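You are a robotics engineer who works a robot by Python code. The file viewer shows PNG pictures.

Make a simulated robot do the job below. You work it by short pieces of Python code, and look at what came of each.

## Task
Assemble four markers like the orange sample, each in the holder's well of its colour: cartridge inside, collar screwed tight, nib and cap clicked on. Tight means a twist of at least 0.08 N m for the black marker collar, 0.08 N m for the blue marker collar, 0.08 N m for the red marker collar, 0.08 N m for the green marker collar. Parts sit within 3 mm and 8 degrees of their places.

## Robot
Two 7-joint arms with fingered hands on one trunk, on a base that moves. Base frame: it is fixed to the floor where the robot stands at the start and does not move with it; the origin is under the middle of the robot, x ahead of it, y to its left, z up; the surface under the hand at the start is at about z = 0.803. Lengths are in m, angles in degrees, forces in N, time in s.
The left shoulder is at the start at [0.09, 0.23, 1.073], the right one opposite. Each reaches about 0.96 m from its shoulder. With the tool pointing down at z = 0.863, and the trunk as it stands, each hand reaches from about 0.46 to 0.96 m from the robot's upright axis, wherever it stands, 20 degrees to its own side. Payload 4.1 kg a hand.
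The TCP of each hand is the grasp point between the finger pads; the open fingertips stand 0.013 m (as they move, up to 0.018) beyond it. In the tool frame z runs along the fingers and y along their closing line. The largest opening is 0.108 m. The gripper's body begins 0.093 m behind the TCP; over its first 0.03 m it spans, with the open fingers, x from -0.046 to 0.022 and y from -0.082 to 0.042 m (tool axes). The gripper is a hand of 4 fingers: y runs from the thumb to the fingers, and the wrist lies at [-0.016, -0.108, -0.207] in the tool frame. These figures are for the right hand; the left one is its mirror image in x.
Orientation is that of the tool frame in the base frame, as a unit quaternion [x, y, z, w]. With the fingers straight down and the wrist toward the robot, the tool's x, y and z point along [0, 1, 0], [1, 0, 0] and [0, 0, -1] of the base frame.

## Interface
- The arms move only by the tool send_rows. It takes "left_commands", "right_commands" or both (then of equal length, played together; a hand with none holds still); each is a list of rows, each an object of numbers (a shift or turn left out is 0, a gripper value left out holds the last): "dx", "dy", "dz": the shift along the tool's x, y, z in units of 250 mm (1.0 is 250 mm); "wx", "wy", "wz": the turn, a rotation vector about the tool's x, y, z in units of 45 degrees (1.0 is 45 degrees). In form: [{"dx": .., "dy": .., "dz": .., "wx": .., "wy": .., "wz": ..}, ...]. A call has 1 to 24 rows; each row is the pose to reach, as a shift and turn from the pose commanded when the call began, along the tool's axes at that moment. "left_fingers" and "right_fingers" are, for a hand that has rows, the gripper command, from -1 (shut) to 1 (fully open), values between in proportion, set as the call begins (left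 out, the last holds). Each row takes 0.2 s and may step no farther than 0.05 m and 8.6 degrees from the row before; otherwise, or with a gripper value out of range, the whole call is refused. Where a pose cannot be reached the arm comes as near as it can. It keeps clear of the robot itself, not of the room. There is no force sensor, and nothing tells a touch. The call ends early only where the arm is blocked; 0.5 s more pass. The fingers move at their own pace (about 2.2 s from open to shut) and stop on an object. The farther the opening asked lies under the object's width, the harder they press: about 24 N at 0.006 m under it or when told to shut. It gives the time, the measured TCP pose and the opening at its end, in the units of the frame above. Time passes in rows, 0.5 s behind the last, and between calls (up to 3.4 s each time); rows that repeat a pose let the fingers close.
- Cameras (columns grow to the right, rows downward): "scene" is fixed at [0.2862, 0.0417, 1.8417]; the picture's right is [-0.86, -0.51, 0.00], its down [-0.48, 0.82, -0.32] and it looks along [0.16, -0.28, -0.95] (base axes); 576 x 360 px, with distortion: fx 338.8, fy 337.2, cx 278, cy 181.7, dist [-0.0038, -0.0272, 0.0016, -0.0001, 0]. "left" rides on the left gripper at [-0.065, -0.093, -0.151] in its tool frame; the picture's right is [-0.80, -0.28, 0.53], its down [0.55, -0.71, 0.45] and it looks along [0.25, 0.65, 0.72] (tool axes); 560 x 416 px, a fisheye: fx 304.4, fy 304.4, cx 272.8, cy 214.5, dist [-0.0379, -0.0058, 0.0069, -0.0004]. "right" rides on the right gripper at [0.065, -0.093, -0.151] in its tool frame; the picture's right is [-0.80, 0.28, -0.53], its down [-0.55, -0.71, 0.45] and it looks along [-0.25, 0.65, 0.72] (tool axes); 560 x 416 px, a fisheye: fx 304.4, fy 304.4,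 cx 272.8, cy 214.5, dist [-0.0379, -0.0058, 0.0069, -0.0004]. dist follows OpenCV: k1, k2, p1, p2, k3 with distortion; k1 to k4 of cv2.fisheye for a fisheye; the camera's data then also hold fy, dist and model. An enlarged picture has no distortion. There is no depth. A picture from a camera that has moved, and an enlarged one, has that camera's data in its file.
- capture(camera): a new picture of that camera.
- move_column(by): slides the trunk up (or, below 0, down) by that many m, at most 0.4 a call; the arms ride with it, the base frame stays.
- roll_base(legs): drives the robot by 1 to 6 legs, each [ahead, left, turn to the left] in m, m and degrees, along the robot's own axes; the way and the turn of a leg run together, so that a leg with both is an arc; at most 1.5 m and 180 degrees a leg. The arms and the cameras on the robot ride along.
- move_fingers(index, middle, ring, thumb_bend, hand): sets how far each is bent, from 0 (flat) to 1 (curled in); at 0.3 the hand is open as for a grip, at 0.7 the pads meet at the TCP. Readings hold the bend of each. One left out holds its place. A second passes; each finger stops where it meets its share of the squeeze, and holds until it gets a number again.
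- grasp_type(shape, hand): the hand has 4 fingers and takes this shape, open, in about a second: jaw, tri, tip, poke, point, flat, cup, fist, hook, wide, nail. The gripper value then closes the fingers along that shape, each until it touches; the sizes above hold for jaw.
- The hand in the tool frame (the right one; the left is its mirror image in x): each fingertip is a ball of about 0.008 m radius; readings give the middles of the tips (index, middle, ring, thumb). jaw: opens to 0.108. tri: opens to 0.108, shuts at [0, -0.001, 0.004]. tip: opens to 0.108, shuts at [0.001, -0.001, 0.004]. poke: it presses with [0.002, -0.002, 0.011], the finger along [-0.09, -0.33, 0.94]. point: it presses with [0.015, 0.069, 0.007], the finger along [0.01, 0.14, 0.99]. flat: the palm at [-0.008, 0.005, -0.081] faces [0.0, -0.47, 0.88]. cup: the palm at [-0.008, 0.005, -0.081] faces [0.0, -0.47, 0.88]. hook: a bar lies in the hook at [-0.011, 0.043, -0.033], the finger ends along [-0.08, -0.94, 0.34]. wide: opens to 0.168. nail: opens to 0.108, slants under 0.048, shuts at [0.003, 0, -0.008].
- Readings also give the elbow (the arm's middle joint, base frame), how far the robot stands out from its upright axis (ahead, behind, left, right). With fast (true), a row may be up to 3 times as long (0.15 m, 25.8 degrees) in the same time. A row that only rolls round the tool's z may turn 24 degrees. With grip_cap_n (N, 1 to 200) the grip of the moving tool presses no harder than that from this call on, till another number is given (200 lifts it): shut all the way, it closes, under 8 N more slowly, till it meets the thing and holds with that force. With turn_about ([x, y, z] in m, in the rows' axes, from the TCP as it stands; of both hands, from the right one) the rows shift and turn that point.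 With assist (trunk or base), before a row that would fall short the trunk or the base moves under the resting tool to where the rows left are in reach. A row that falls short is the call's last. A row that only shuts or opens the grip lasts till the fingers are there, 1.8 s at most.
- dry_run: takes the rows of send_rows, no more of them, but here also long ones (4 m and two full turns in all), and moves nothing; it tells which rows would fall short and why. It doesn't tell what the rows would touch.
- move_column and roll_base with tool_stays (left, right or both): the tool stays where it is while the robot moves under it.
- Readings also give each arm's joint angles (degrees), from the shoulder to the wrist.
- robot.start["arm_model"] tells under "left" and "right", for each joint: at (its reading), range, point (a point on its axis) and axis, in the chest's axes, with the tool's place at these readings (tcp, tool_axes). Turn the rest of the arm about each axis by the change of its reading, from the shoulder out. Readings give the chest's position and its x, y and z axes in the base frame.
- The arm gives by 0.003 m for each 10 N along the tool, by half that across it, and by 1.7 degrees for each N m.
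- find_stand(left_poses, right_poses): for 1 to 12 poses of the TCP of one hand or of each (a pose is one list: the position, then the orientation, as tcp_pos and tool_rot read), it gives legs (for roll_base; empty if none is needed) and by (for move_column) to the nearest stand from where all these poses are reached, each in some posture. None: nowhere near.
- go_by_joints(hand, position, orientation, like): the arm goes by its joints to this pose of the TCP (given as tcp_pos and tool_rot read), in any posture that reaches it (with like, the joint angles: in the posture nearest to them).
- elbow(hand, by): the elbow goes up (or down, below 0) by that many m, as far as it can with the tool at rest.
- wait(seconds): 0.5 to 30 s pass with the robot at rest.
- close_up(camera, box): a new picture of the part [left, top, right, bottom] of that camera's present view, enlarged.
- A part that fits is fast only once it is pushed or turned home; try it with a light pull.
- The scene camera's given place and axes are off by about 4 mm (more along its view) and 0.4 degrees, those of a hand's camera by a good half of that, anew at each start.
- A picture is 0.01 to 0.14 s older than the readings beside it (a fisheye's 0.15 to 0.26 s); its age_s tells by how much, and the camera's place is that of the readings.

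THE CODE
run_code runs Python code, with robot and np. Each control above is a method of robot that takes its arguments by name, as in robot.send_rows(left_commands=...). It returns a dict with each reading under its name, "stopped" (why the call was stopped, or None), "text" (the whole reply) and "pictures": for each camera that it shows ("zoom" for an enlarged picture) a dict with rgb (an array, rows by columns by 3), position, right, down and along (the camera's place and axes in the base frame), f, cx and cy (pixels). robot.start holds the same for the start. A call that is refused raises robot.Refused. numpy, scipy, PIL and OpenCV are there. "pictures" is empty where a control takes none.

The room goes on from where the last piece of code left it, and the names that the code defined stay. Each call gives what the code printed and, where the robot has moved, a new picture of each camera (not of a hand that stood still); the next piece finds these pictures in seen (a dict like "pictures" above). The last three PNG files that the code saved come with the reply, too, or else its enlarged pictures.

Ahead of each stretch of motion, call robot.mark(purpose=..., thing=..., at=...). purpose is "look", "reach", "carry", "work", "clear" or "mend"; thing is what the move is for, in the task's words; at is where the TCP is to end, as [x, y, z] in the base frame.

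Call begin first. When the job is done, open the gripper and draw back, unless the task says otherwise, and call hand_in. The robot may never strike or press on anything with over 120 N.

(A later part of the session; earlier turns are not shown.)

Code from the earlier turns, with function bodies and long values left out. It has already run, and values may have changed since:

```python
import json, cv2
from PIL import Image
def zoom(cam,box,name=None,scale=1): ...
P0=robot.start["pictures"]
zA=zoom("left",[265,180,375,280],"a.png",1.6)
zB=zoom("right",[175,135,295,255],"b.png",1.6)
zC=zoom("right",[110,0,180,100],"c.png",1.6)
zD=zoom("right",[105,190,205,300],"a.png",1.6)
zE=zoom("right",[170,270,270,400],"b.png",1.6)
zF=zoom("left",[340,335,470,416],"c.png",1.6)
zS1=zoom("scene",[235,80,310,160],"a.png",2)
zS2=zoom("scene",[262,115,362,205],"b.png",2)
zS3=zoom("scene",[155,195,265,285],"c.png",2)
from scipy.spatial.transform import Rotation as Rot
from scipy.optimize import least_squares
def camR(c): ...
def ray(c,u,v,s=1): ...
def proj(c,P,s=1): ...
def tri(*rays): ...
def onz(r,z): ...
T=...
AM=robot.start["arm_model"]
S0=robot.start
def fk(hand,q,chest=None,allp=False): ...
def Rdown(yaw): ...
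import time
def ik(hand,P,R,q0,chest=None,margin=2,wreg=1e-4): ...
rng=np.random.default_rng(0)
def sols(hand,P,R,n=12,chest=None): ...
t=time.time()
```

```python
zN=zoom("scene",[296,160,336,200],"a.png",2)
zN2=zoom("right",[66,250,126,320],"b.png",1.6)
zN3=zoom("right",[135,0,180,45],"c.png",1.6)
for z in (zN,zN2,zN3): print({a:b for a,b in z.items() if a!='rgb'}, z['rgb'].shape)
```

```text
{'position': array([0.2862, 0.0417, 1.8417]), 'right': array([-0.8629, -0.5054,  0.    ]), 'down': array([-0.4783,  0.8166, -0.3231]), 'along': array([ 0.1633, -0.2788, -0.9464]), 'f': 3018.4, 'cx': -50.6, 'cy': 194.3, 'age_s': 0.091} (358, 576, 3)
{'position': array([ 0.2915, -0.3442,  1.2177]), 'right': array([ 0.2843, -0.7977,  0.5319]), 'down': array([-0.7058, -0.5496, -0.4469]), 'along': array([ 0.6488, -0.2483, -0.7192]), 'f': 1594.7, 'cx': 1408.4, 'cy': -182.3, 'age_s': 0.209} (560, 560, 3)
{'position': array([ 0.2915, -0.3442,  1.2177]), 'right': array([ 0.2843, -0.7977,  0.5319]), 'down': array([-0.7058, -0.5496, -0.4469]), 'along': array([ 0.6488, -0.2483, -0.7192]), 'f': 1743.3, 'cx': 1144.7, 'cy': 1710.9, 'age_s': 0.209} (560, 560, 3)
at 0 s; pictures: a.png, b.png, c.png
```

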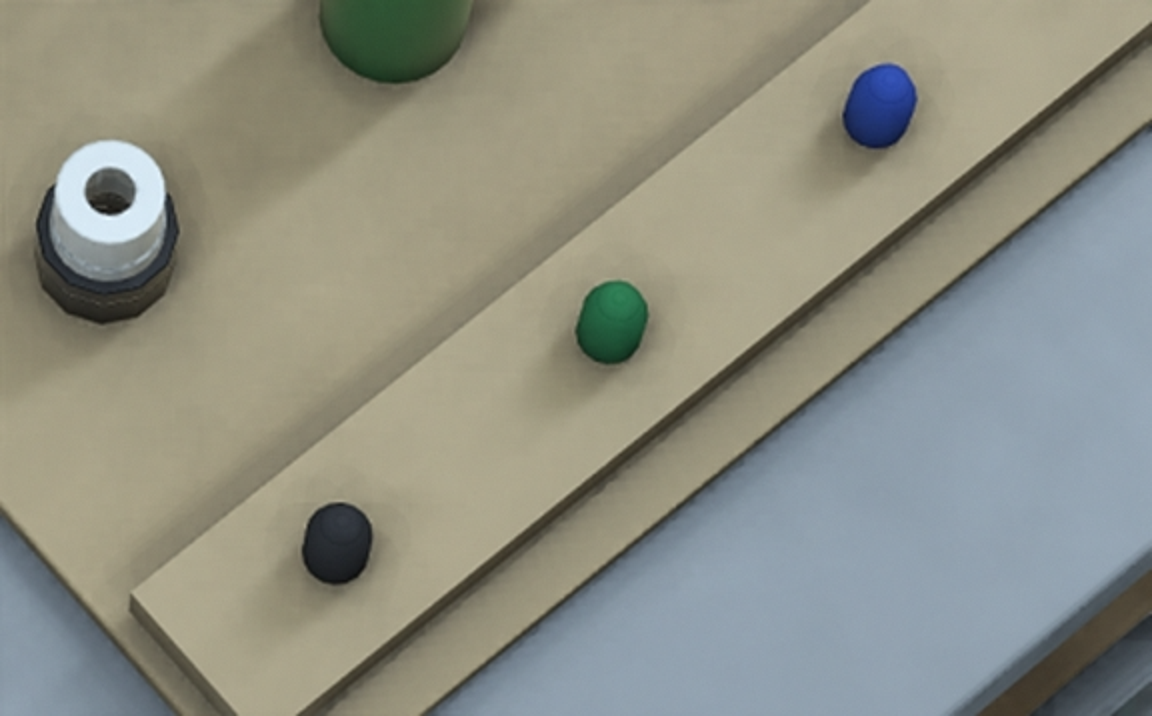

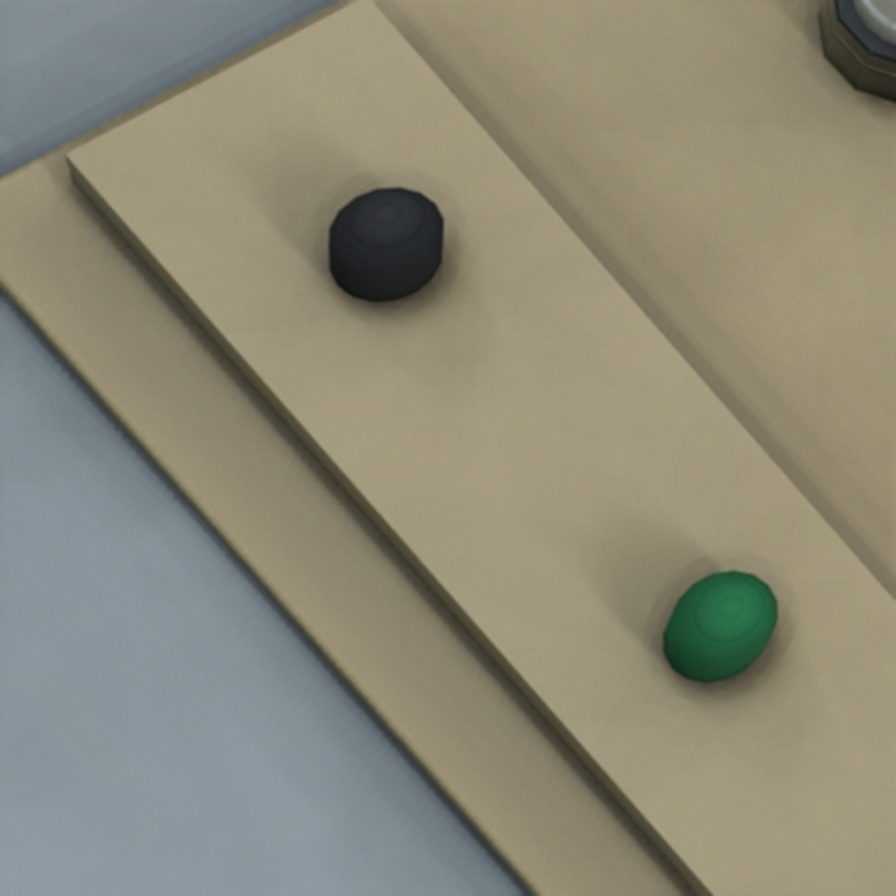

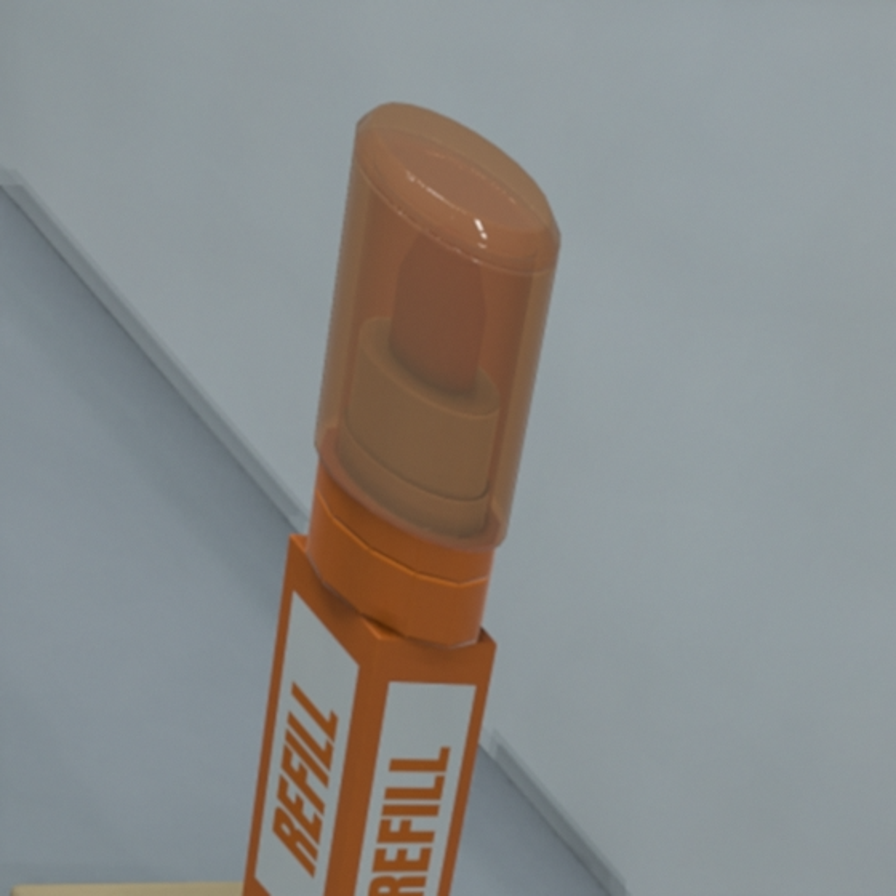

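```python
def chest_at(dx,dy,h,dz):
    R=Rot.from_euler('z',h,degrees=True).as_matrix()
    return (np.array([dx,dy,1.0427+dz]),R)
def ikc(hand,P,R,q0,chest,wl=0.003):
    # with a soft pull away from limits
    rg=np.array(AM[hand]['range']);mid=rg.mean(1);half=(rg[:,1]-rg[:,0])/2
    q0=np.clip(np.array(q0,float),rg[:,0]+3.01,rg[:,1]-3.01)
    def f(q):
        p,Q=fk(hand,q,chest)
        return np.r_[p-P,0.3*Rot.from_matrix(Q@R.T).as_rotvec(),4e-3*np.radians(q-q0),wl*((q-mid)/half)**7]
    def J(q):
        p,Q,pts,axs=fk(hand,q,chest,True)
        return np.r_[np.r_[np.cross(axs,p-pts).T,0.3*axs.T,4e-3*np.eye(7)]*np.pi/180,np.diag(wl*7*((q-mid)/half)**6/half)]
    s=least_squares(f,q0,J,bounds=(rg[:,0]+3,rg[:,1]-3),max_nfev=30)
    p,Q=fk(hand,s.x,chest)
    return s.x,np.linalg.norm(P-p),np.degrees(Rot.from_matrix(R@Q.T).magnitude())
def sweep(P,chest,q0,y0=-20,verbose=False):
    P=np.array(P)
    qs=q0
    for i in range(3): qs,e,a=ikc('right',P,Rdown(y0),qs,chest)
    if e>.001: return None
    res={y0:qs}
    for sg in (-1,1):
        q=qs
        for yaw in range(y0+sg*15,y0+sg*250,sg*15):
            q2,e,a=ikc('right',P,Rdown(yaw),q,chest)
            if e>.001 or a>.5 or np.abs(q2-q).max()>35: break
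            q=q2;res[yaw]=q
    if verbose:
        for y in sorted(res): print(y,np.round(res[y]),np.round(fk('right',res[y],chest,True)[2][3],2))
    return min(res),max(res),np.round(qs)
PT=dict(green=[0.512,-0.106,0.92],black=[0.59,0.105,0.92],barrelR=[0.56,-0.54,0.9],nibK=[0.38,-0.275,0.83],nibR=[0.317,-0.452,0.83])
for st in [(0,0,0,0),(0,0,0,.12),(0,0,0,.25),(-0.05,0.12,-20,0.0),(-0.05,0.12,-20,0.12),(-0.05,0.12,-20,0.25)]:
    print(st)
    for n,P in PT.items():
        print('   ',n,sweep(P,chest_at(*st),[60,70,-40,110,-100,90,-110]),sweep(P,chest_at(*st),S0['right_joint angles']))
```

```text
(0, 0, 0, 0)
    green (-260, 40, array([  96.,   54.,  -73.,  121., -109.,   98.,  -75.])) None
    black (-110, 55, array([ 103.,   22.,  -75.,   83., -113.,   97.,  -80.])) None
    barrelR (-260, -5, array([  45.,  103.,  -46.,   97.,  -98.,   55., -143.])) (-260, -5, array([  17.,   83.,    4.,   97., -113.,   79., -150.]))
    nibK None None
    nibR None (-20, -5, array([ -37.,   66.,   49.,  140., -116.,   82., -139.]))
(0, 0, 0, 0.12)
    green (-260, 55, array([  81.,   48.,  -75.,  123., -126.,   99.,  -71.])) None
    black (-125, 55, array([  90.,   17.,  -76.,   85., -125.,   96.,  -76.])) None
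    barrelR (-260, -5, array([  37.,   96.,  -49.,   97., -110.,   46., -134.])) (-260, -5, array([   9.,   75.,    1.,   97., -122.,   69., -149.]))
    nibK None None
    nibR None (-35, 10, array([ -39.,   59.,   29.,  137., -135.,   69., -140.]))
(0, 0, 0, 0.25)
    green (-260, 115, array([  65.,   43.,  -78.,  118., -144.,   95.,  -72.])) (-260, 55, array([  55.,   41.,  -65.,  119., -150.,  101.,  -82.]))
    black (-110, 55, array([  78.,   12.,  -80.,   79., -137.,   90.,  -75.])) None
    barrelR (-260, -5, array([  30.,   85.,  -52.,   91., -124.,   38., -127.])) (-260, -5, array([   6.,   66.,   -8.,   91., -132.,   57., -149.]))
    nibK None None
    nibR (-35, 25, array([ -34.,   67.,    0.,  127., -157.,   51., -120.])) (-35, 10, array([ -36.,   49.,   12.,  125., -151.,   56., -144.]))
(-0.05, 0.12, -20, 0.0)
    green (-260, 25, array([  86.,   42.,  -61.,  101., -119.,   92., -106.])) None
    black (-80, 25, array([  99.,   11.,  -65.,   70., -122.,   90., -103.])) None
    barrelR None None
    nibK (-260, 10, array([  57.,   70.,  -47.,  124., -123.,   81., -116.])) None
    nibR (-260, -5, array([  41.,   96.,  -45.,  112., -105.,   50., -142.])) (-260, -20, array([  16.,   76.,   -3.,  111., -115.,   73., -153.]))
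(-0.05, 0.12, -20, 0.12)
    green (-260, 25, array([  75.,   39.,  -64.,  103., -132.,   87., -103.])) None
    black (-80, 40, array([  89.,    8.,  -70.,   71., -131.,   85.,  -99.])) None
    barrelR None None
    nibK (-260, 10, array([  47.,   65.,  -54.,  121., -138.,   73., -113.])) (-260, 10, array([  27.,   51.,  -25.,  121., -144.,   86., -133.]))
    nibR (-260, -5, array([  35.,   88.,  -52.,  109., -121.,   43., -135.])) (-260, -5, array([  10.,   70.,  -11.,  108., -125.,   61., -153.]))
(-0.05, 0.12, -20, 0.25)
    green (-260, 25, array([  66.,   35.,  -72.,   98., -143.,   78., -100.])) (-260, 25, array([  54.,   31.,  -56.,   99., -152.,   85., -112.]))
    black (-65, 25, array([  80.,    3.,  -79.,   64., -138.,   75.,  -95.])) None
    barrelR None None
    nibK (-260, 10, array([  38.,   58.,  -61.,  111., -153.,   63., -111.])) (-260, 10, array([  18.,   46.,  -32.,  111., -156.,   71., -135.]))
    nibR (-260, -5, array([  29.,   76.,  -55.,   99., -136.,   36., -130.])) (-260, -5, array([   9.,   63.,  -23.,   98., -134.,   47., -152.]))
at 0 s; pictures: none, as the robot has not moved
```

```python
PT=dict(green=[0.512,-0.106,0.92],black=[0.59,0.105,0.92],barrelR=[0.56,-0.54,0.9],barrelRup=[0.56,-0.54,1.0],nibK=[0.38,-0.275,0.83],nibKup=[0.38,-0.275,0.98],nibR=[0.317,-0.452,0.83],greenup=[0.512,-0.106,1.0])
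t=time.time()
for st in [(-0.05,0.08,0,0.12),(-0.08,0.05,0,0.12),(-0.05,0.12,0,0.12),(-0.08,0.0,10,0.12),(-0.03,0.12,10,0.12),(-0.07,0.07,0,0.05),(-0.06,0.06,0,0.2)]:
    print(st)
    for n,P in PT.items():
        print('   ',n,sweep(P,chest_at(*st),[60,70,-40,110,-100,90,-110]))
print(time.time()-t)
```

```text
(-0.05, 0.08, 0, 0.12)
    green (-260, 40, array([  68.,   59.,  -61.,  119., -130.,   94.,  -90.]))
    black (-125, 40, array([  84.,   28.,  -72.,   87., -129.,   93.,  -86.]))
    barrelR (-155, -20, array([  35.,   89.,  -44.,   76.,  -99.,   45., -158.]))
    barrelRup (-155, -20, array([  40.,   93.,  -40.,   77.,  -95.,   55., -161.]))
    nibK (-260, 25, array([  28.,   87.,  -45.,  136., -142.,   73.,  -93.]))
    nibKup (-260, 10, array([  44.,  101.,  -38.,  138., -115.,   75., -100.]))
    nibR (-260, -5, array([  35.,  115.,  -74.,  126., -146.,   30.,  -92.]))
    greenup (-260, 40, array([  77.,   62.,  -61.,  118., -120.,   96.,  -92.]))
(-0.08, 0.05, 0, 0.12)
    green (-260, 40, array([  71.,   54.,  -63.,  112., -130.,   93.,  -91.]))
    black (-95, 40, array([  85.,   22.,  -71.,   77., -130.,   91.,  -90.]))
    barrelR (-155, -20, array([  41.,   85.,  -46.,   75., -104.,   49., -153.]))
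    barrelRup (-155, -20, array([  47.,   89.,  -42.,   76., -100.,   59., -157.]))
    nibK (-260, 25, array([  35.,   79.,  -48.,  133., -141.,   79.,  -94.]))
    nibKup (-260, 25, array([  49.,   90.,  -39.,  135., -117.,   85., -100.]))
    nibR (-260, -5, array([  30.,  110.,  -64.,  126., -141.,   37.,  -94.]))
    greenup (-260, 40, array([  80.,   57.,  -63.,  111., -121.,   96.,  -92.]))
(-0.05, 0.12, 0, 0.12)
    green (-260, 25, array([  62.,   64.,  -56.,  120., -130.,   91.,  -95.]))
    black (-260, 40, array([  82.,   33.,  -70.,   92., -130.,   93.,  -87.]))
    barrelR (-140, -20, array([  32.,   87.,  -40.,   69.,  -94.,   45., -168.]))
    barrelRup (-155, -20, array([  39.,   93.,  -39.,   70.,  -91.,   54., -169.]))
    nibK (-260, 10, array([  27.,   94.,  -47.,  133., -140.,   63.,  -94.]))
    nibKup (-260, 10, array([  46.,  109.,  -47.,  135., -113.,   62., -105.]))
    nibR (-260, -5, array([  37.,  116.,  -78.,  119., -141.,   22.,  -98.]))
    greenup (-260, 25, array([  72.,   68.,  -55.,  119., -120.,   94.,  -97.]))
(-0.08, 0.0, 10, 0.12)
    green (-260, 40, array([  71.,   60.,  -65.,  117., -128.,   97.,  -81.]))
    black (-110, 55, array([  84.,   29.,  -72.,   80., -128.,   94.,  -84.]))
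    barrelR (-185, -5, array([  33.,  101.,  -54.,   87., -101.,   39., -139.]))
    barrelRup (-170, -20, array([  42.,  107.,  -54.,   88.,  -92.,   47., -146.]))
    nibK (-260, 40, array([  28.,   84.,  -45.,  140., -143.,   85.,  -82.]))
    nibKup None
    nibR (-260, 100, array([  38.,  118.,  -81.,  137., -156.,   42.,  -73.]))
    greenup (-260, 40, array([  81.,   63.,  -66.,  117., -118.,   98.,  -83.]))
(-0.03, 0.12, 10, 0.12)
    green (-260, 40, array([  52.,   79.,  -49.,  130., -128.,   92.,  -89.]))
    black (-260, 55, array([  79.,   47.,  -71.,  104., -127.,   97.,  -78.]))
    barrelR (-170, -20, array([ -20.,   89.,   10.,   74.,  -94.,   45., -169.]))
    barrelRup None
    nibK (-260, 100, array([  10.,  110.,  -45.,  141., -150.,   55.,  -73.]))
    nibKup None
    nibR (-260, 85, array([  71.,  132., -122.,  120., -143.,   17., -105.]))
    greenup (-260, 25, array([  62.,   83.,  -47.,  129., -117.,   94.,  -92.]))
(-0.07, 0.07, 0, 0.05)
    green (-260, 40, array([  77.,   59.,  -61.,  114., -122.,   95.,  -93.]))
    black (-110, 40, array([  91.,   28.,  -70.,   82., -124.,   94.,  -91.]))
    barrelR (-155, -20, array([  42.,   89.,  -42.,   75.,  -98.,   54., -159.]))
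    barrelRup (-140, -20, array([  51.,   91.,  -39.,   73.,  -97.,   66., -163.]))
    nibK (-260, 25, array([  38.,   89.,  -42.,  136., -129.,   77.,  -97.]))
    nibKup (-260, 10, array([  54.,   99.,  -35.,  133., -105.,   83., -106.]))
    nibR (-260, -5, array([  42.,  121.,  -72.,  126., -124.,   30., -111.]))
    greenup (-260, 40, array([  87.,   62.,  -62.,  111., -113.,   97.,  -96.]))
(-0.06, 0.06, 0, 0.2)
    green (-260, 40, array([  62.,   52.,  -65.,  114., -139.,   90.,  -88.]))
    black (-110, 40, array([  79.,   22.,  -75.,   80., -136.,   88.,  -85.]))
    barrelR (-155, -20, array([  35.,   83.,  -50.,   74., -106.,   39., -152.]))
    barrelRup (-155, -20, array([  38.,   89.,  -44.,   78., -101.,   49., -154.]))
    nibK (-260, 25, array([  26.,   76.,  -51.,  130., -154.,   74.,  -92.]))
    nibKup (-260, 25, array([  37.,   88.,  -41.,  138., -130.,   80.,  -95.]))
    nibR (-260, 10, array([   5.,  101.,  -46.,  122., -156.,   38.,  -88.]))
    greenup (-260, 40, array([  70.,   56.,  -63.,  116., -130.,   94.,  -89.]))
17.645594358444214
at 0 s; pictures: none, as the robot has not moved
```

```python
def pose_of(r,hand):
    return np.array(r[hand+'_tcp_pos'],float),Rot.from_quat(r[hand+'_tool_rot']).as_matrix()
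CMD={h:pose_of(S0,h) for h in('left','right')}
def mkrows(base,poses):
    P0_,R0_=base;rows=[]
    for P,R in poses:
        d=R0_.T@(np.array(P)-P0_)/0.25; w=np.degrees(Rot.from_matrix(R0_.T@R).as_rotvec())/45
        rows.append(dict(dx=float(d[0]),dy=float(d[1]),dz=float(d[2]),wx=float(w[0]),wy=float(w[1]),wz=float(w[2])))
    return rows
def dry(hand,poses):
    r=robot.dry_run(**{hand+'_commands':mkrows(CMD[hand],poses)}); return r['text']
for sh in (np.array([0,0,0]),np.array([0.06,-0.06,0])):
    print('=== shift',sh)
    A=lambda p,y:(np.array(p)+sh,Rdown(y))
    print(dry('right',[A([0.56,-0.54,1.0],-21),A([0.56,-0.54,0.89],-21),A([0.56,-0.54,1.0],-21),A([0.512,-0.106,1.0],-19),A([0.512,-0.106,0.89],-19),A([0.38,-0.275,0.98],-21),A([0.38,-0.275,0.83],-21),A([0.317,-0.452,0.83],-21),A([0.59,0.105,1.0],-19)]))
    for w in ([0.512,-0.106,0.92],[0.59,0.105,0.92]):
        print(dry('right',[A([0.45,-0.3,1.0],-19),A(w,-19)]+[A(w,y) for y in (0,15,30,45,15,-20,-50,-80,-100,-120,-140,-160)]))
```

```text
=== shift [0 0 0]
right hand would fall short: row 4, 5, 6, 7, 8, 9 (row 4: joint 2 at its end (1 is at the shoulder); short by 0.074 m and 0.0 degrees; the last pose is in reach with the trunk moved by 0.05 m; with assist the robot looks for a place from which the rows are in reach)
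right fingertips at the last pose, as now bent (base frame): [[0.649, 0.094, 0.997], [0.644, 0.076, 0.997], [0.638, 0.059, 1.001], [0.529, 0.119, 0.999]]
right hand would fall short: row 10, 11, 12, 13, 14 (row 10: the arm would meet the other arm; short by 0.0 m and 7.0 degrees; the last pose is in reach with the trunk moved by 0.05 m; with assist the robot looks for a place from which the rows are in reach)
right fingertips at the last pose, as now bent (base frame): [[0.457, -0.135, 0.917], [0.449, -0.117, 0.917], [0.443, -0.1, 0.921], [0.566, -0.078, 0.919]]
right hand would fall short: row 4, 5, 6, 7, 13, 14 (row 4: the arm would meet the other arm; short by 0.0 m and 8.0 degrees; another posture of the arm reaches the last pose; with assist the robot looks for a place from which the rows are in reach)
right fingertips at the last pose, as now bent (base frame): [[0.534, 0.076, 0.917], [0.527, 0.094, 0.917], [0.521, 0.111, 0.921], [0.644, 0.133, 0.919]]
=== shift [ 0.06 -0.06  0.  ]
right hand would fall short: row 4, 5, 6, 9 (row 4: joint 1, 2 at its end (1 is at the shoulder); short by 0.04 m and 0.0 degrees; another posture of the arm reaches the last pose; with assist the robot looks for a place from which the rows are in reach)
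right fingertips at the last pose, as now bent (base frame): [[0.709, 0.034, 0.997], [0.704, 0.016, 0.997], [0.698, -0.001, 1.001], [0.589, 0.059, 0.999]]
right hand would fall short: row 9, 10, 11, 12, 13, 14 (row 9: the arm would meet the other arm; short by 0.0 m and 11.0 degrees; the last pose is in reach with the trunk moved by 0.1 m; with assist the robot looks for a place from which the rows are in reach)
right fingertips at the last pose, as now bent (base frame): [[0.517, -0.195, 0.917], [0.509, -0.177, 0.917], [0.503, -0.16, 0.921], [0.626, -0.138, 0.919]]
right hand would fall short: row 2, 3, 4, 5, 6, 7, 8, 9, 10, 11, 12, 13, 14 (row 2: the arm would meet the other arm; short by 0.181 m and 0.0 degrees; no clear posture reaches the last pose from here; it does with the base 0.1 m ahead and 0.0 to the left and the trunk moved by 0.15; it does with the tool turned by [-13.0, -27.0, 0.0] degrees about the base axes; with assist the robot looks for a place from which the rows are in reach)
right fingertips at the last pose, as now bent (base frame): [[0.594, 0.016, 0.917], [0.587, 0.034, 0.917], [0.581, 0.051, 0.921], [0.704, 0.073, 0.919]]
at 0 s; pictures: scene
```

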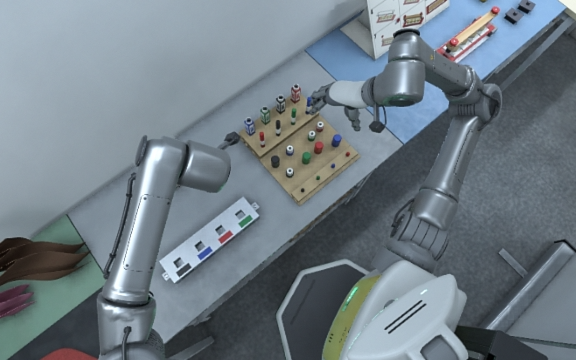

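```python
from scipy.ndimage import map_coordinates, gaussian_filter, gaussian_filter1d
VIEW=dict(P0)   # present full view of each camera
def refresh(*cams):
    for c in cams: VIEW[c]=robot.capture(camera=c)['pictures'][c]
def look(cam,P,half=0.05,minbox=None):
    c=VIEW[cam];P=np.array(P,float)
    d=P-c['position'];d/=np.linalg.norm(d)
    e1=np.cross(d,[0,0,1.]);e1/=np.linalg.norm(e1);e2=np.cross(d,e1)
    uv=proj(c,[P+half*(np.cos(t)*e1+np.sin(t)*e2) for t in np.arange(12)*np.pi/6])
    H,W=c['rgb'].shape[:2]
    b=[max(0,np.floor(uv[:,0].min())),max(0,np.floor(uv[:,1].min())),min(W,np.ceil(uv[:,0].max())),min(H,np.ceil(uv[:,1].max()))]
    if b[2]-b[0]<8 or b[3]-b[1]<8: return None
    z=robot.close_up(camera=cam,box=[int(x) for x in b])['pictures']['zoom']; z['cam']=cam
    return z
def R2(h):
    c,s=np.cos(np.radians(h)),np.sin(np.radians(h)); return np.array([[c,-s],[s,c]])
def sample(z,P):
    sh=P.shape[:-1];uv=proj(z,P.reshape(-1,3))
    im=z['rgb'].astype(np.float32)
    out=np.stack([map_coordinates(im[...,k],[uv[:,1],uv[:,0]],order=1,cval=np.nan) for k in range(3)],-1)
    return out.reshape(sh+(3,))
def ortho(z,C,half,n=500,h=-20):
    # picture up = heading h, on the level plane through C
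    s=np.linspace(half,-half,n);A,L=np.meshgrid(s,s,indexing='ij')
    xy=np.stack([A,L],-1)@R2(h).T+np.array(C[:2])
    return np.nan_to_num(sample(z,np.dstack([xy,np.full(A.shape,C[2])]))).clip(0,255).astype(np.uint8)
def opx(P,C,half,n=500,h=-20):
    q=(np.atleast_2d(P)[:,:2]-np.array(C[:2]))@R2(h)
    return np.c_[(half-q[:,1]),(half-q[:,0])]/(2*half)*(n-1)
def oinv(u,v,C,half,n=500,h=-20):
    q=np.array([half-v/(n-1)*2*half,half-u/(n-1)*2*half]); return np.r_[R2(h)@q+np.array(C[:2]),C[2]]
def save(name,ims,cols=None):
    if not isinstance(ims,list): ims=[ims]
    cols=cols or len(ims);H=max(i.shape[0] for i in ims);W=max(i.shape[1] for i in ims)
    rows=-(-len(ims)//cols);out=np.zeros((rows*H,cols*W,3),np.uint8)
    for k,i in enumerate(ims): out[k//cols*H:k//cols*H+i.shape[0],k%cols*W:k%cols*W+i.shape[1]]=i
    Image.fromarray(out).save(name)
C=[0.512,-0.106,0.828]
ims=[]
for cam in ('scene','left','right'):
    z=look(cam,C,0.07); ims.append(ortho(z,C,0.06,481))
save('a.png',ims)
C=[0.484,-0.370,0.845]
ims=[]
for cam in ('scene','right'):
    z=look(cam,C,0.035); ims.append(ortho(z,C,0.03,481))
C=[0.6275,-0.3613,0.915]
for cam in ('scene','right','left'):
    z=look(cam,C,0.035); ims.append(ortho(z,C,0.03,481))
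save('b.png',ims,3)
```

```text
at 0 s; pictures: a.png, b.png
```

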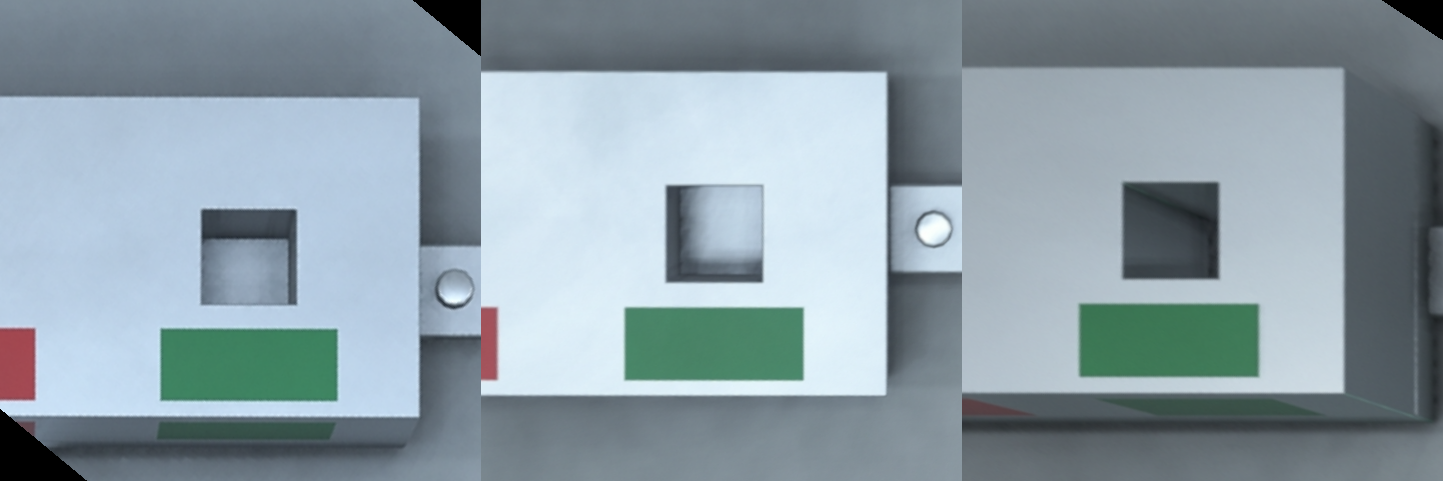

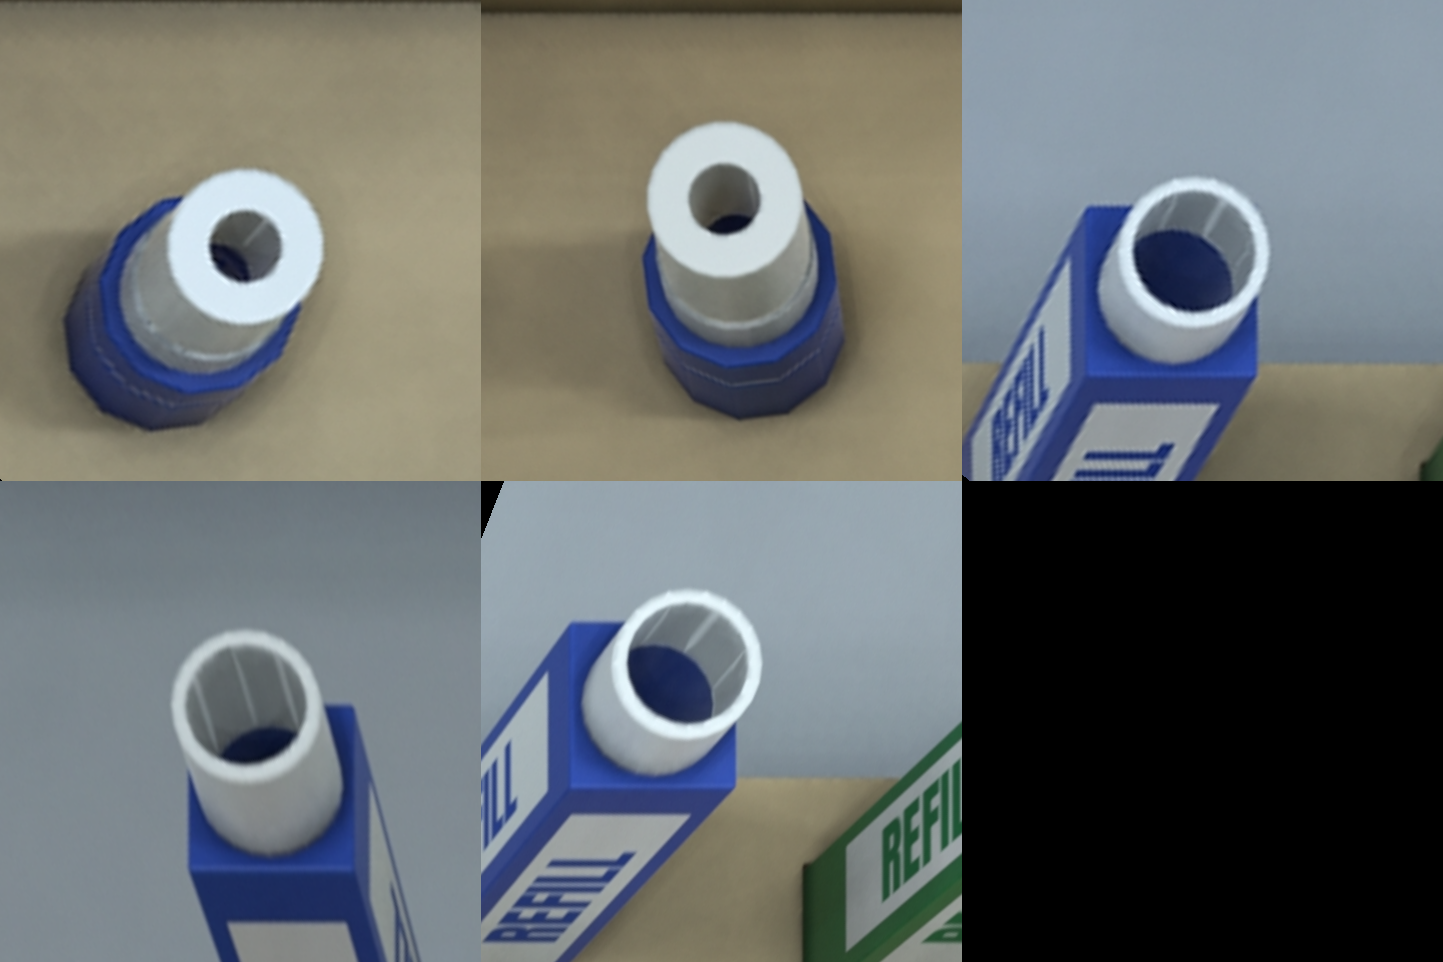

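```python
def t_circ(r,pol,g,n=72,a0=0,a1=360):
    t=np.radians(np.linspace(a0,a1,n,endpoint=False));N=np.c_[np.cos(t),np.sin(t)]
    return [(r*N[i],N[i],pol,g) for i in range(n)]
def t_rect(ca,cl,sa,sl,pol,g,step=1.0):
    o=[]
    for ax,(s,w) in enumerate(((sa,sl),(sl,sa))):
        for sg in(-1,1):
            for t in np.arange(-w/2+1.5,w/2-1.4,step):
                p=np.zeros(2);p[ax]=sg*s/2;p[1-ax]=t;n=np.zeros(2);n[ax]=sg
                o.append((p+[ca,cl],n,pol,g+ax))
    return o
TPL=dict(collar=t_circ(4.5,1,0)+t_circ(9.5,-1,1),neck=t_circ(7.5,1,0)+t_circ(9.4,-1,1),
         well=t_rect(0,0,24,24,1,0,.7),label=t_rect(0,0,18,44,1,0))
def fit(z,C,tpl,search=8,h=-20,rot=False,res=0.125,show=None,chan=None):
    pts=np.array([t[0] for t in tpl]);N=np.array([t[1] for t in tpl]);pol=np.array([t[2] for t in tpl]);g=np.array([t[3] for t in tpl])
    half=np.abs(pts).max()+search+3;n=int(2*half/res)+1;half=(n-1)*res/2
    im=ortho(z,C,half/1000,n,h);f=im.astype(np.float32)
    G=f.min(2) if chan is None else chan(f)
    valid=cv2.erode((im.max(2)>0).astype(np.uint8),np.ones((9,9)))
    Gs=gaussian_filter(G,1.5);gv,gu=np.gradient(Gs);ga,gl=-gv*valid,-gu*valid
    tov=lambda p:((half-p[...,0])/res,(half-p[...,1])/res)
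    m=np.hypot(ga,gl);k=1/np.sqrt(m*m+4)
    ca,cl=gaussian_filter(ga*k,1.5),gaussian_filter(gl*k,1.5)
    s=int(search/res);sc=np.zeros((2*s+1,2*s+1))
    for p,nn,pl in zip(pts,N,pol):
        v,u=map(lambda x:int(round(float(x))),tov(p));w=nn[0]*ca[v-s:v+s+1,u-s:u+s+1]+nn[1]*cl[v-s:v+s+1,u-s:u+s+1]
        sc+=np.abs(w) if pl==0 else pl*w
    iv,iu=np.unravel_index(sc.argmax(),sc.shape);score=sc.max()/len(pts)
    ng=g.max()+1;x=np.r_[-(iv-s)*res,-(iu-s)*res,0,np.zeros(ng)]
    for rad in(0.9,0.6,0.4):
        Rr=R2(x[2]);Nn=N@Rr.T;Pp=pts@Rr.T+x[:2]+Nn*x[3+g][:,None]
        ts=np.arange(-rad,rad+1e-6,0.025);S=Pp[:,None]+Nn[:,None]*ts[None,:,None]
        pr=map_coordinates(ga,tov(S),order=3)*Nn[:,:1]+map_coordinates(gl,tov(S),order=3)*Nn[:,1:]
        pr=np.where(pol[:,None]==0,np.abs(pr),pr*pol[:,None])
        j=pr.argmax(1);pk=pr.max(1);ok=(j>0)&(j<len(ts)-1)&(pk>0.8);d=ts[j]
        w=np.minimum(pk,6)/6*ok
        A=np.c_[Nn,np.radians(1)*(-Nn[:,0]*(pts@Rr.T)[:,1]+Nn[:,1]*(pts@Rr.T)[:,0])*rot,np.eye(ng)[g]]
        ww=w.copy()
        for it in range(6):
            dx=np.linalg.solve(A.T@(A*ww[:,None])+1e-3*np.eye(A.shape[1]),A.T@(ww*d));e=d-A@dx
            ww=w/(1+(e/0.08)**2)
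        x+=dx
    inl=(ok&(np.abs(e)<0.15)).mean()
    P=np.r_[np.array(C[:2])+R2(h)@x[:2]/1000,C[2]]
    if show is not None:
        o=im.copy();Pp=pts@R2(x[2]).T+x[:2]+(N@R2(x[2]).T)*x[3+g][:,None];v,u=tov(Pp)
        for a,b,c in zip(u,v,ok&(np.abs(e)<0.15)): cv2.circle(o,(int(round(a)),int(round(b))),1,(255,255,0) if c else (255,0,255),-1)
        show.append(cv2.resize(o,(240,240),interpolation=cv2.INTER_AREA))
    return dict(P=P,rot=h+x[2],dr=x[3:],inl=inl,score=score)
def al(a,l,z=0,h=-20): return np.r_[R2(h)@np.array([a,l]),z]
LM={}
for i,c in enumerate(('green','red','blue','black')):
    LM['well_'+c]=np.array([0.513,-0.106,0.828])+al(0,0.075*i); LM['label_'+c]=LM['well_'+c]+al(-0.027,0)
for i,c in enumerate(('blue','green','black','red')): LM['neck_'+c]=np.array([0.6275,-0.3613,0.915])+al(0,-0.064*i)
LM.update(collar_black=np.array([0.448,-0.305,0.845]),collar_blue=np.array([0.486,-0.371,0.845]),collar_green=np.array([0.449,-0.452,0.845]),collar_red=np.array([0.440,-0.496,0.845]))
OBS=[];VW=[]
def survey(cam,names,state,search=8,tag=''):
    c=VIEW[cam];VW.append(dict(cam=cam,pos=np.array(c['position']),R=camR(c),tag=tag,tcp=None if cam=='scene' else pose_of(state,cam)));vi=len(VW)-1;ims=[]
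    for nme in names:
        P=LM[nme];kind=nme.split('_')[0]
        X=(P-c['position'])@camR(c)
        if X[2]<0.3*np.linalg.norm(X): continue
        uv=proj(c,P)[0];H,W=c['rgb'].shape[:2]
        if not(5<uv[0]<W-5 and 5<uv[1]<H-5): continue
        try: z=look(cam,P,0.04 if kind=='label' else 0.03)
        except robot.Refused as e: print(nme,e);continue
        if z is None: continue
        r=fit(z,P,TPL[kind],search,rot=kind in('well','label'),show=ims)
        good=r['inl']>0.6
        cv2.putText(ims[-1],nme+('' if good else ' X'),(3,14),0,0.5,(255,0,0),1)
        print(cam,nme,np.round((r['P']-P)[:2]*1000,2),'rot %.2f'%r['rot'],np.round(r['dr'],2),'inl %.2f'%r['inl'],'' if good else 'X')
        if good:
            d=(r['P']-z['position'])@camR(z);OBS.append(dict(v=vi,name=nme,d=d/np.linalg.norm(d)))
    return ims
for cam,fn in zip(('scene','left','right'),'abc'):
    save(fn+'.png',survey(cam,list(LM),S0,9),6)
```

```text
scene well_green [-5.83 -0.41] rot -20.17 [0.06 0.02] inl 1.00 
scene label_green [-5.77 -0.36] rot -20.09 [0.04 0.16] inl 1.00 
scene well_red [-5.53 -0.04] rot -20.13 [0.06 0.05] inl 0.98 
scene label_red [-5.29  0.09] rot -20.09 [-0.01  0.09] inl 1.00 
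scene well_blue [-5.21  0.4 ] rot -20.26 [0.06 0.09] inl 0.93 
scene label_blue [-5.09  0.58] rot -20.12 [0.03 0.15] inl 1.00 
scene well_black [-4.9   0.85] rot -20.22 [0.06 0.12] inl 0.93 
scene label_black [-4.56  1.03] rot -20.16 [0.  0.1] inl 1.00 
scene neck_blue [-0.99  1.49] rot -20.00 [ 0.13 -0.04] inl 0.94 
scene neck_green [-1.23  1.18] rot -20.00 [ 0.13 -0.05] inl 0.89 
scene neck_black [-1.45  0.91] rot -20.00 [ 0.1  -0.06] inl 0.85 
scene neck_red [-1.68  0.6 ] rot -20.00 [ 0.11 -0.05] inl 0.86 
scene collar_black [-3.26  2.37] rot -20.00 [0.01 0.2 ] inl 0.97 
scene collar_blue [-2.91  0.63] rot -20.00 [-0.   0.2] inl 0.99 
scene collar_green [-2.17 -0.84] rot -20.00 [0.01 0.2 ] inl 0.97 
scene collar_red [-0.57 -0.86] rot -20.00 [-0.01  0.22] inl 0.96 
left well_green [1.13 1.  ] rot -20.05 [0.27 0.23] inl 1.00 
left label_green [0.65 1.32] rot -20.04 [0.13 0.39] inl 1.00 
left well_red [1.62 2.26] rot -20.03 [0.25 0.24] inl 0.99 
left label_red [1.18 2.67] rot -20.05 [0.13 0.39] inl 1.00 
left well_blue [2.13 3.55] rot -20.03 [0.22 0.22] inl 0.94 
left label_blue [1.75 4.03] rot -20.06 [0.14 0.4 ] inl 1.00 
left well_black [2.65 4.86] rot -20.10 [0.18 0.12] inl 1.00 
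left label_black [2.33 5.39] rot -20.05 [0.14 0.39] inl 1.00 
left neck_blue [8.19 1.56] rot -20.00 [ 0.04 -0.08] inl 0.88 
right well_green [4.01 6.47] rot -20.04 [0.19 0.12] inl 1.00 
right label_green [3.71 7.02] rot -20.04 [0.17 0.49] inl 1.00 
right well_red [4.64 8.04] rot -20.04 [0.18 0.07] inl 1.00 
right label_red [4.18 8.21] rot -20.03 [ 0.14 -0.15] inl 0.86 
right well_blue [4.49 7.43] rot -20.02 [ 0.18 -0.11] inl 0.49 X
right label_blue [4.32 8.42] rot -20.05 [ 0.16 -0.39] inl 0.72 
right well_black [4.69 7.87] rot -20.06 [0.16 0.  ] inl 0.45 X
right label_black [4.24 8.03] rot -20.04 [0.16 0.  ] inl 0.68 
right neck_blue [ 1.67 -1.33] rot -20.00 [ 0.01 -0.05] inl 0.85 
right neck_green [ 1.65 -1.02] rot -20.00 [ 0.02 -0.03] inl 0.83 
right neck_black [-6.83  3.29] rot -20.00 [-0.71 -0.24] inl 0.26 X
right neck_red [-7.73 -2.54] rot -20.00 [0.   8.19] inl 0.03 X
right collar_black [2.36 0.36] rot -20.00 [-0.03  0.19] inl 0.97 
right collar_blue [ 2.7  -1.12] rot -20.00 [-0.04  0.19] inl 0.97 
right collar_green [ 3.72 -2.21] rot -20.00 [-0.02  0.19] inl 0.97 
right collar_red [ 5.43 -2.02] rot -20.00 [-0.04  0.19] inl 0.97
at 0 s; pictures: a.png, b.png, c.png
```

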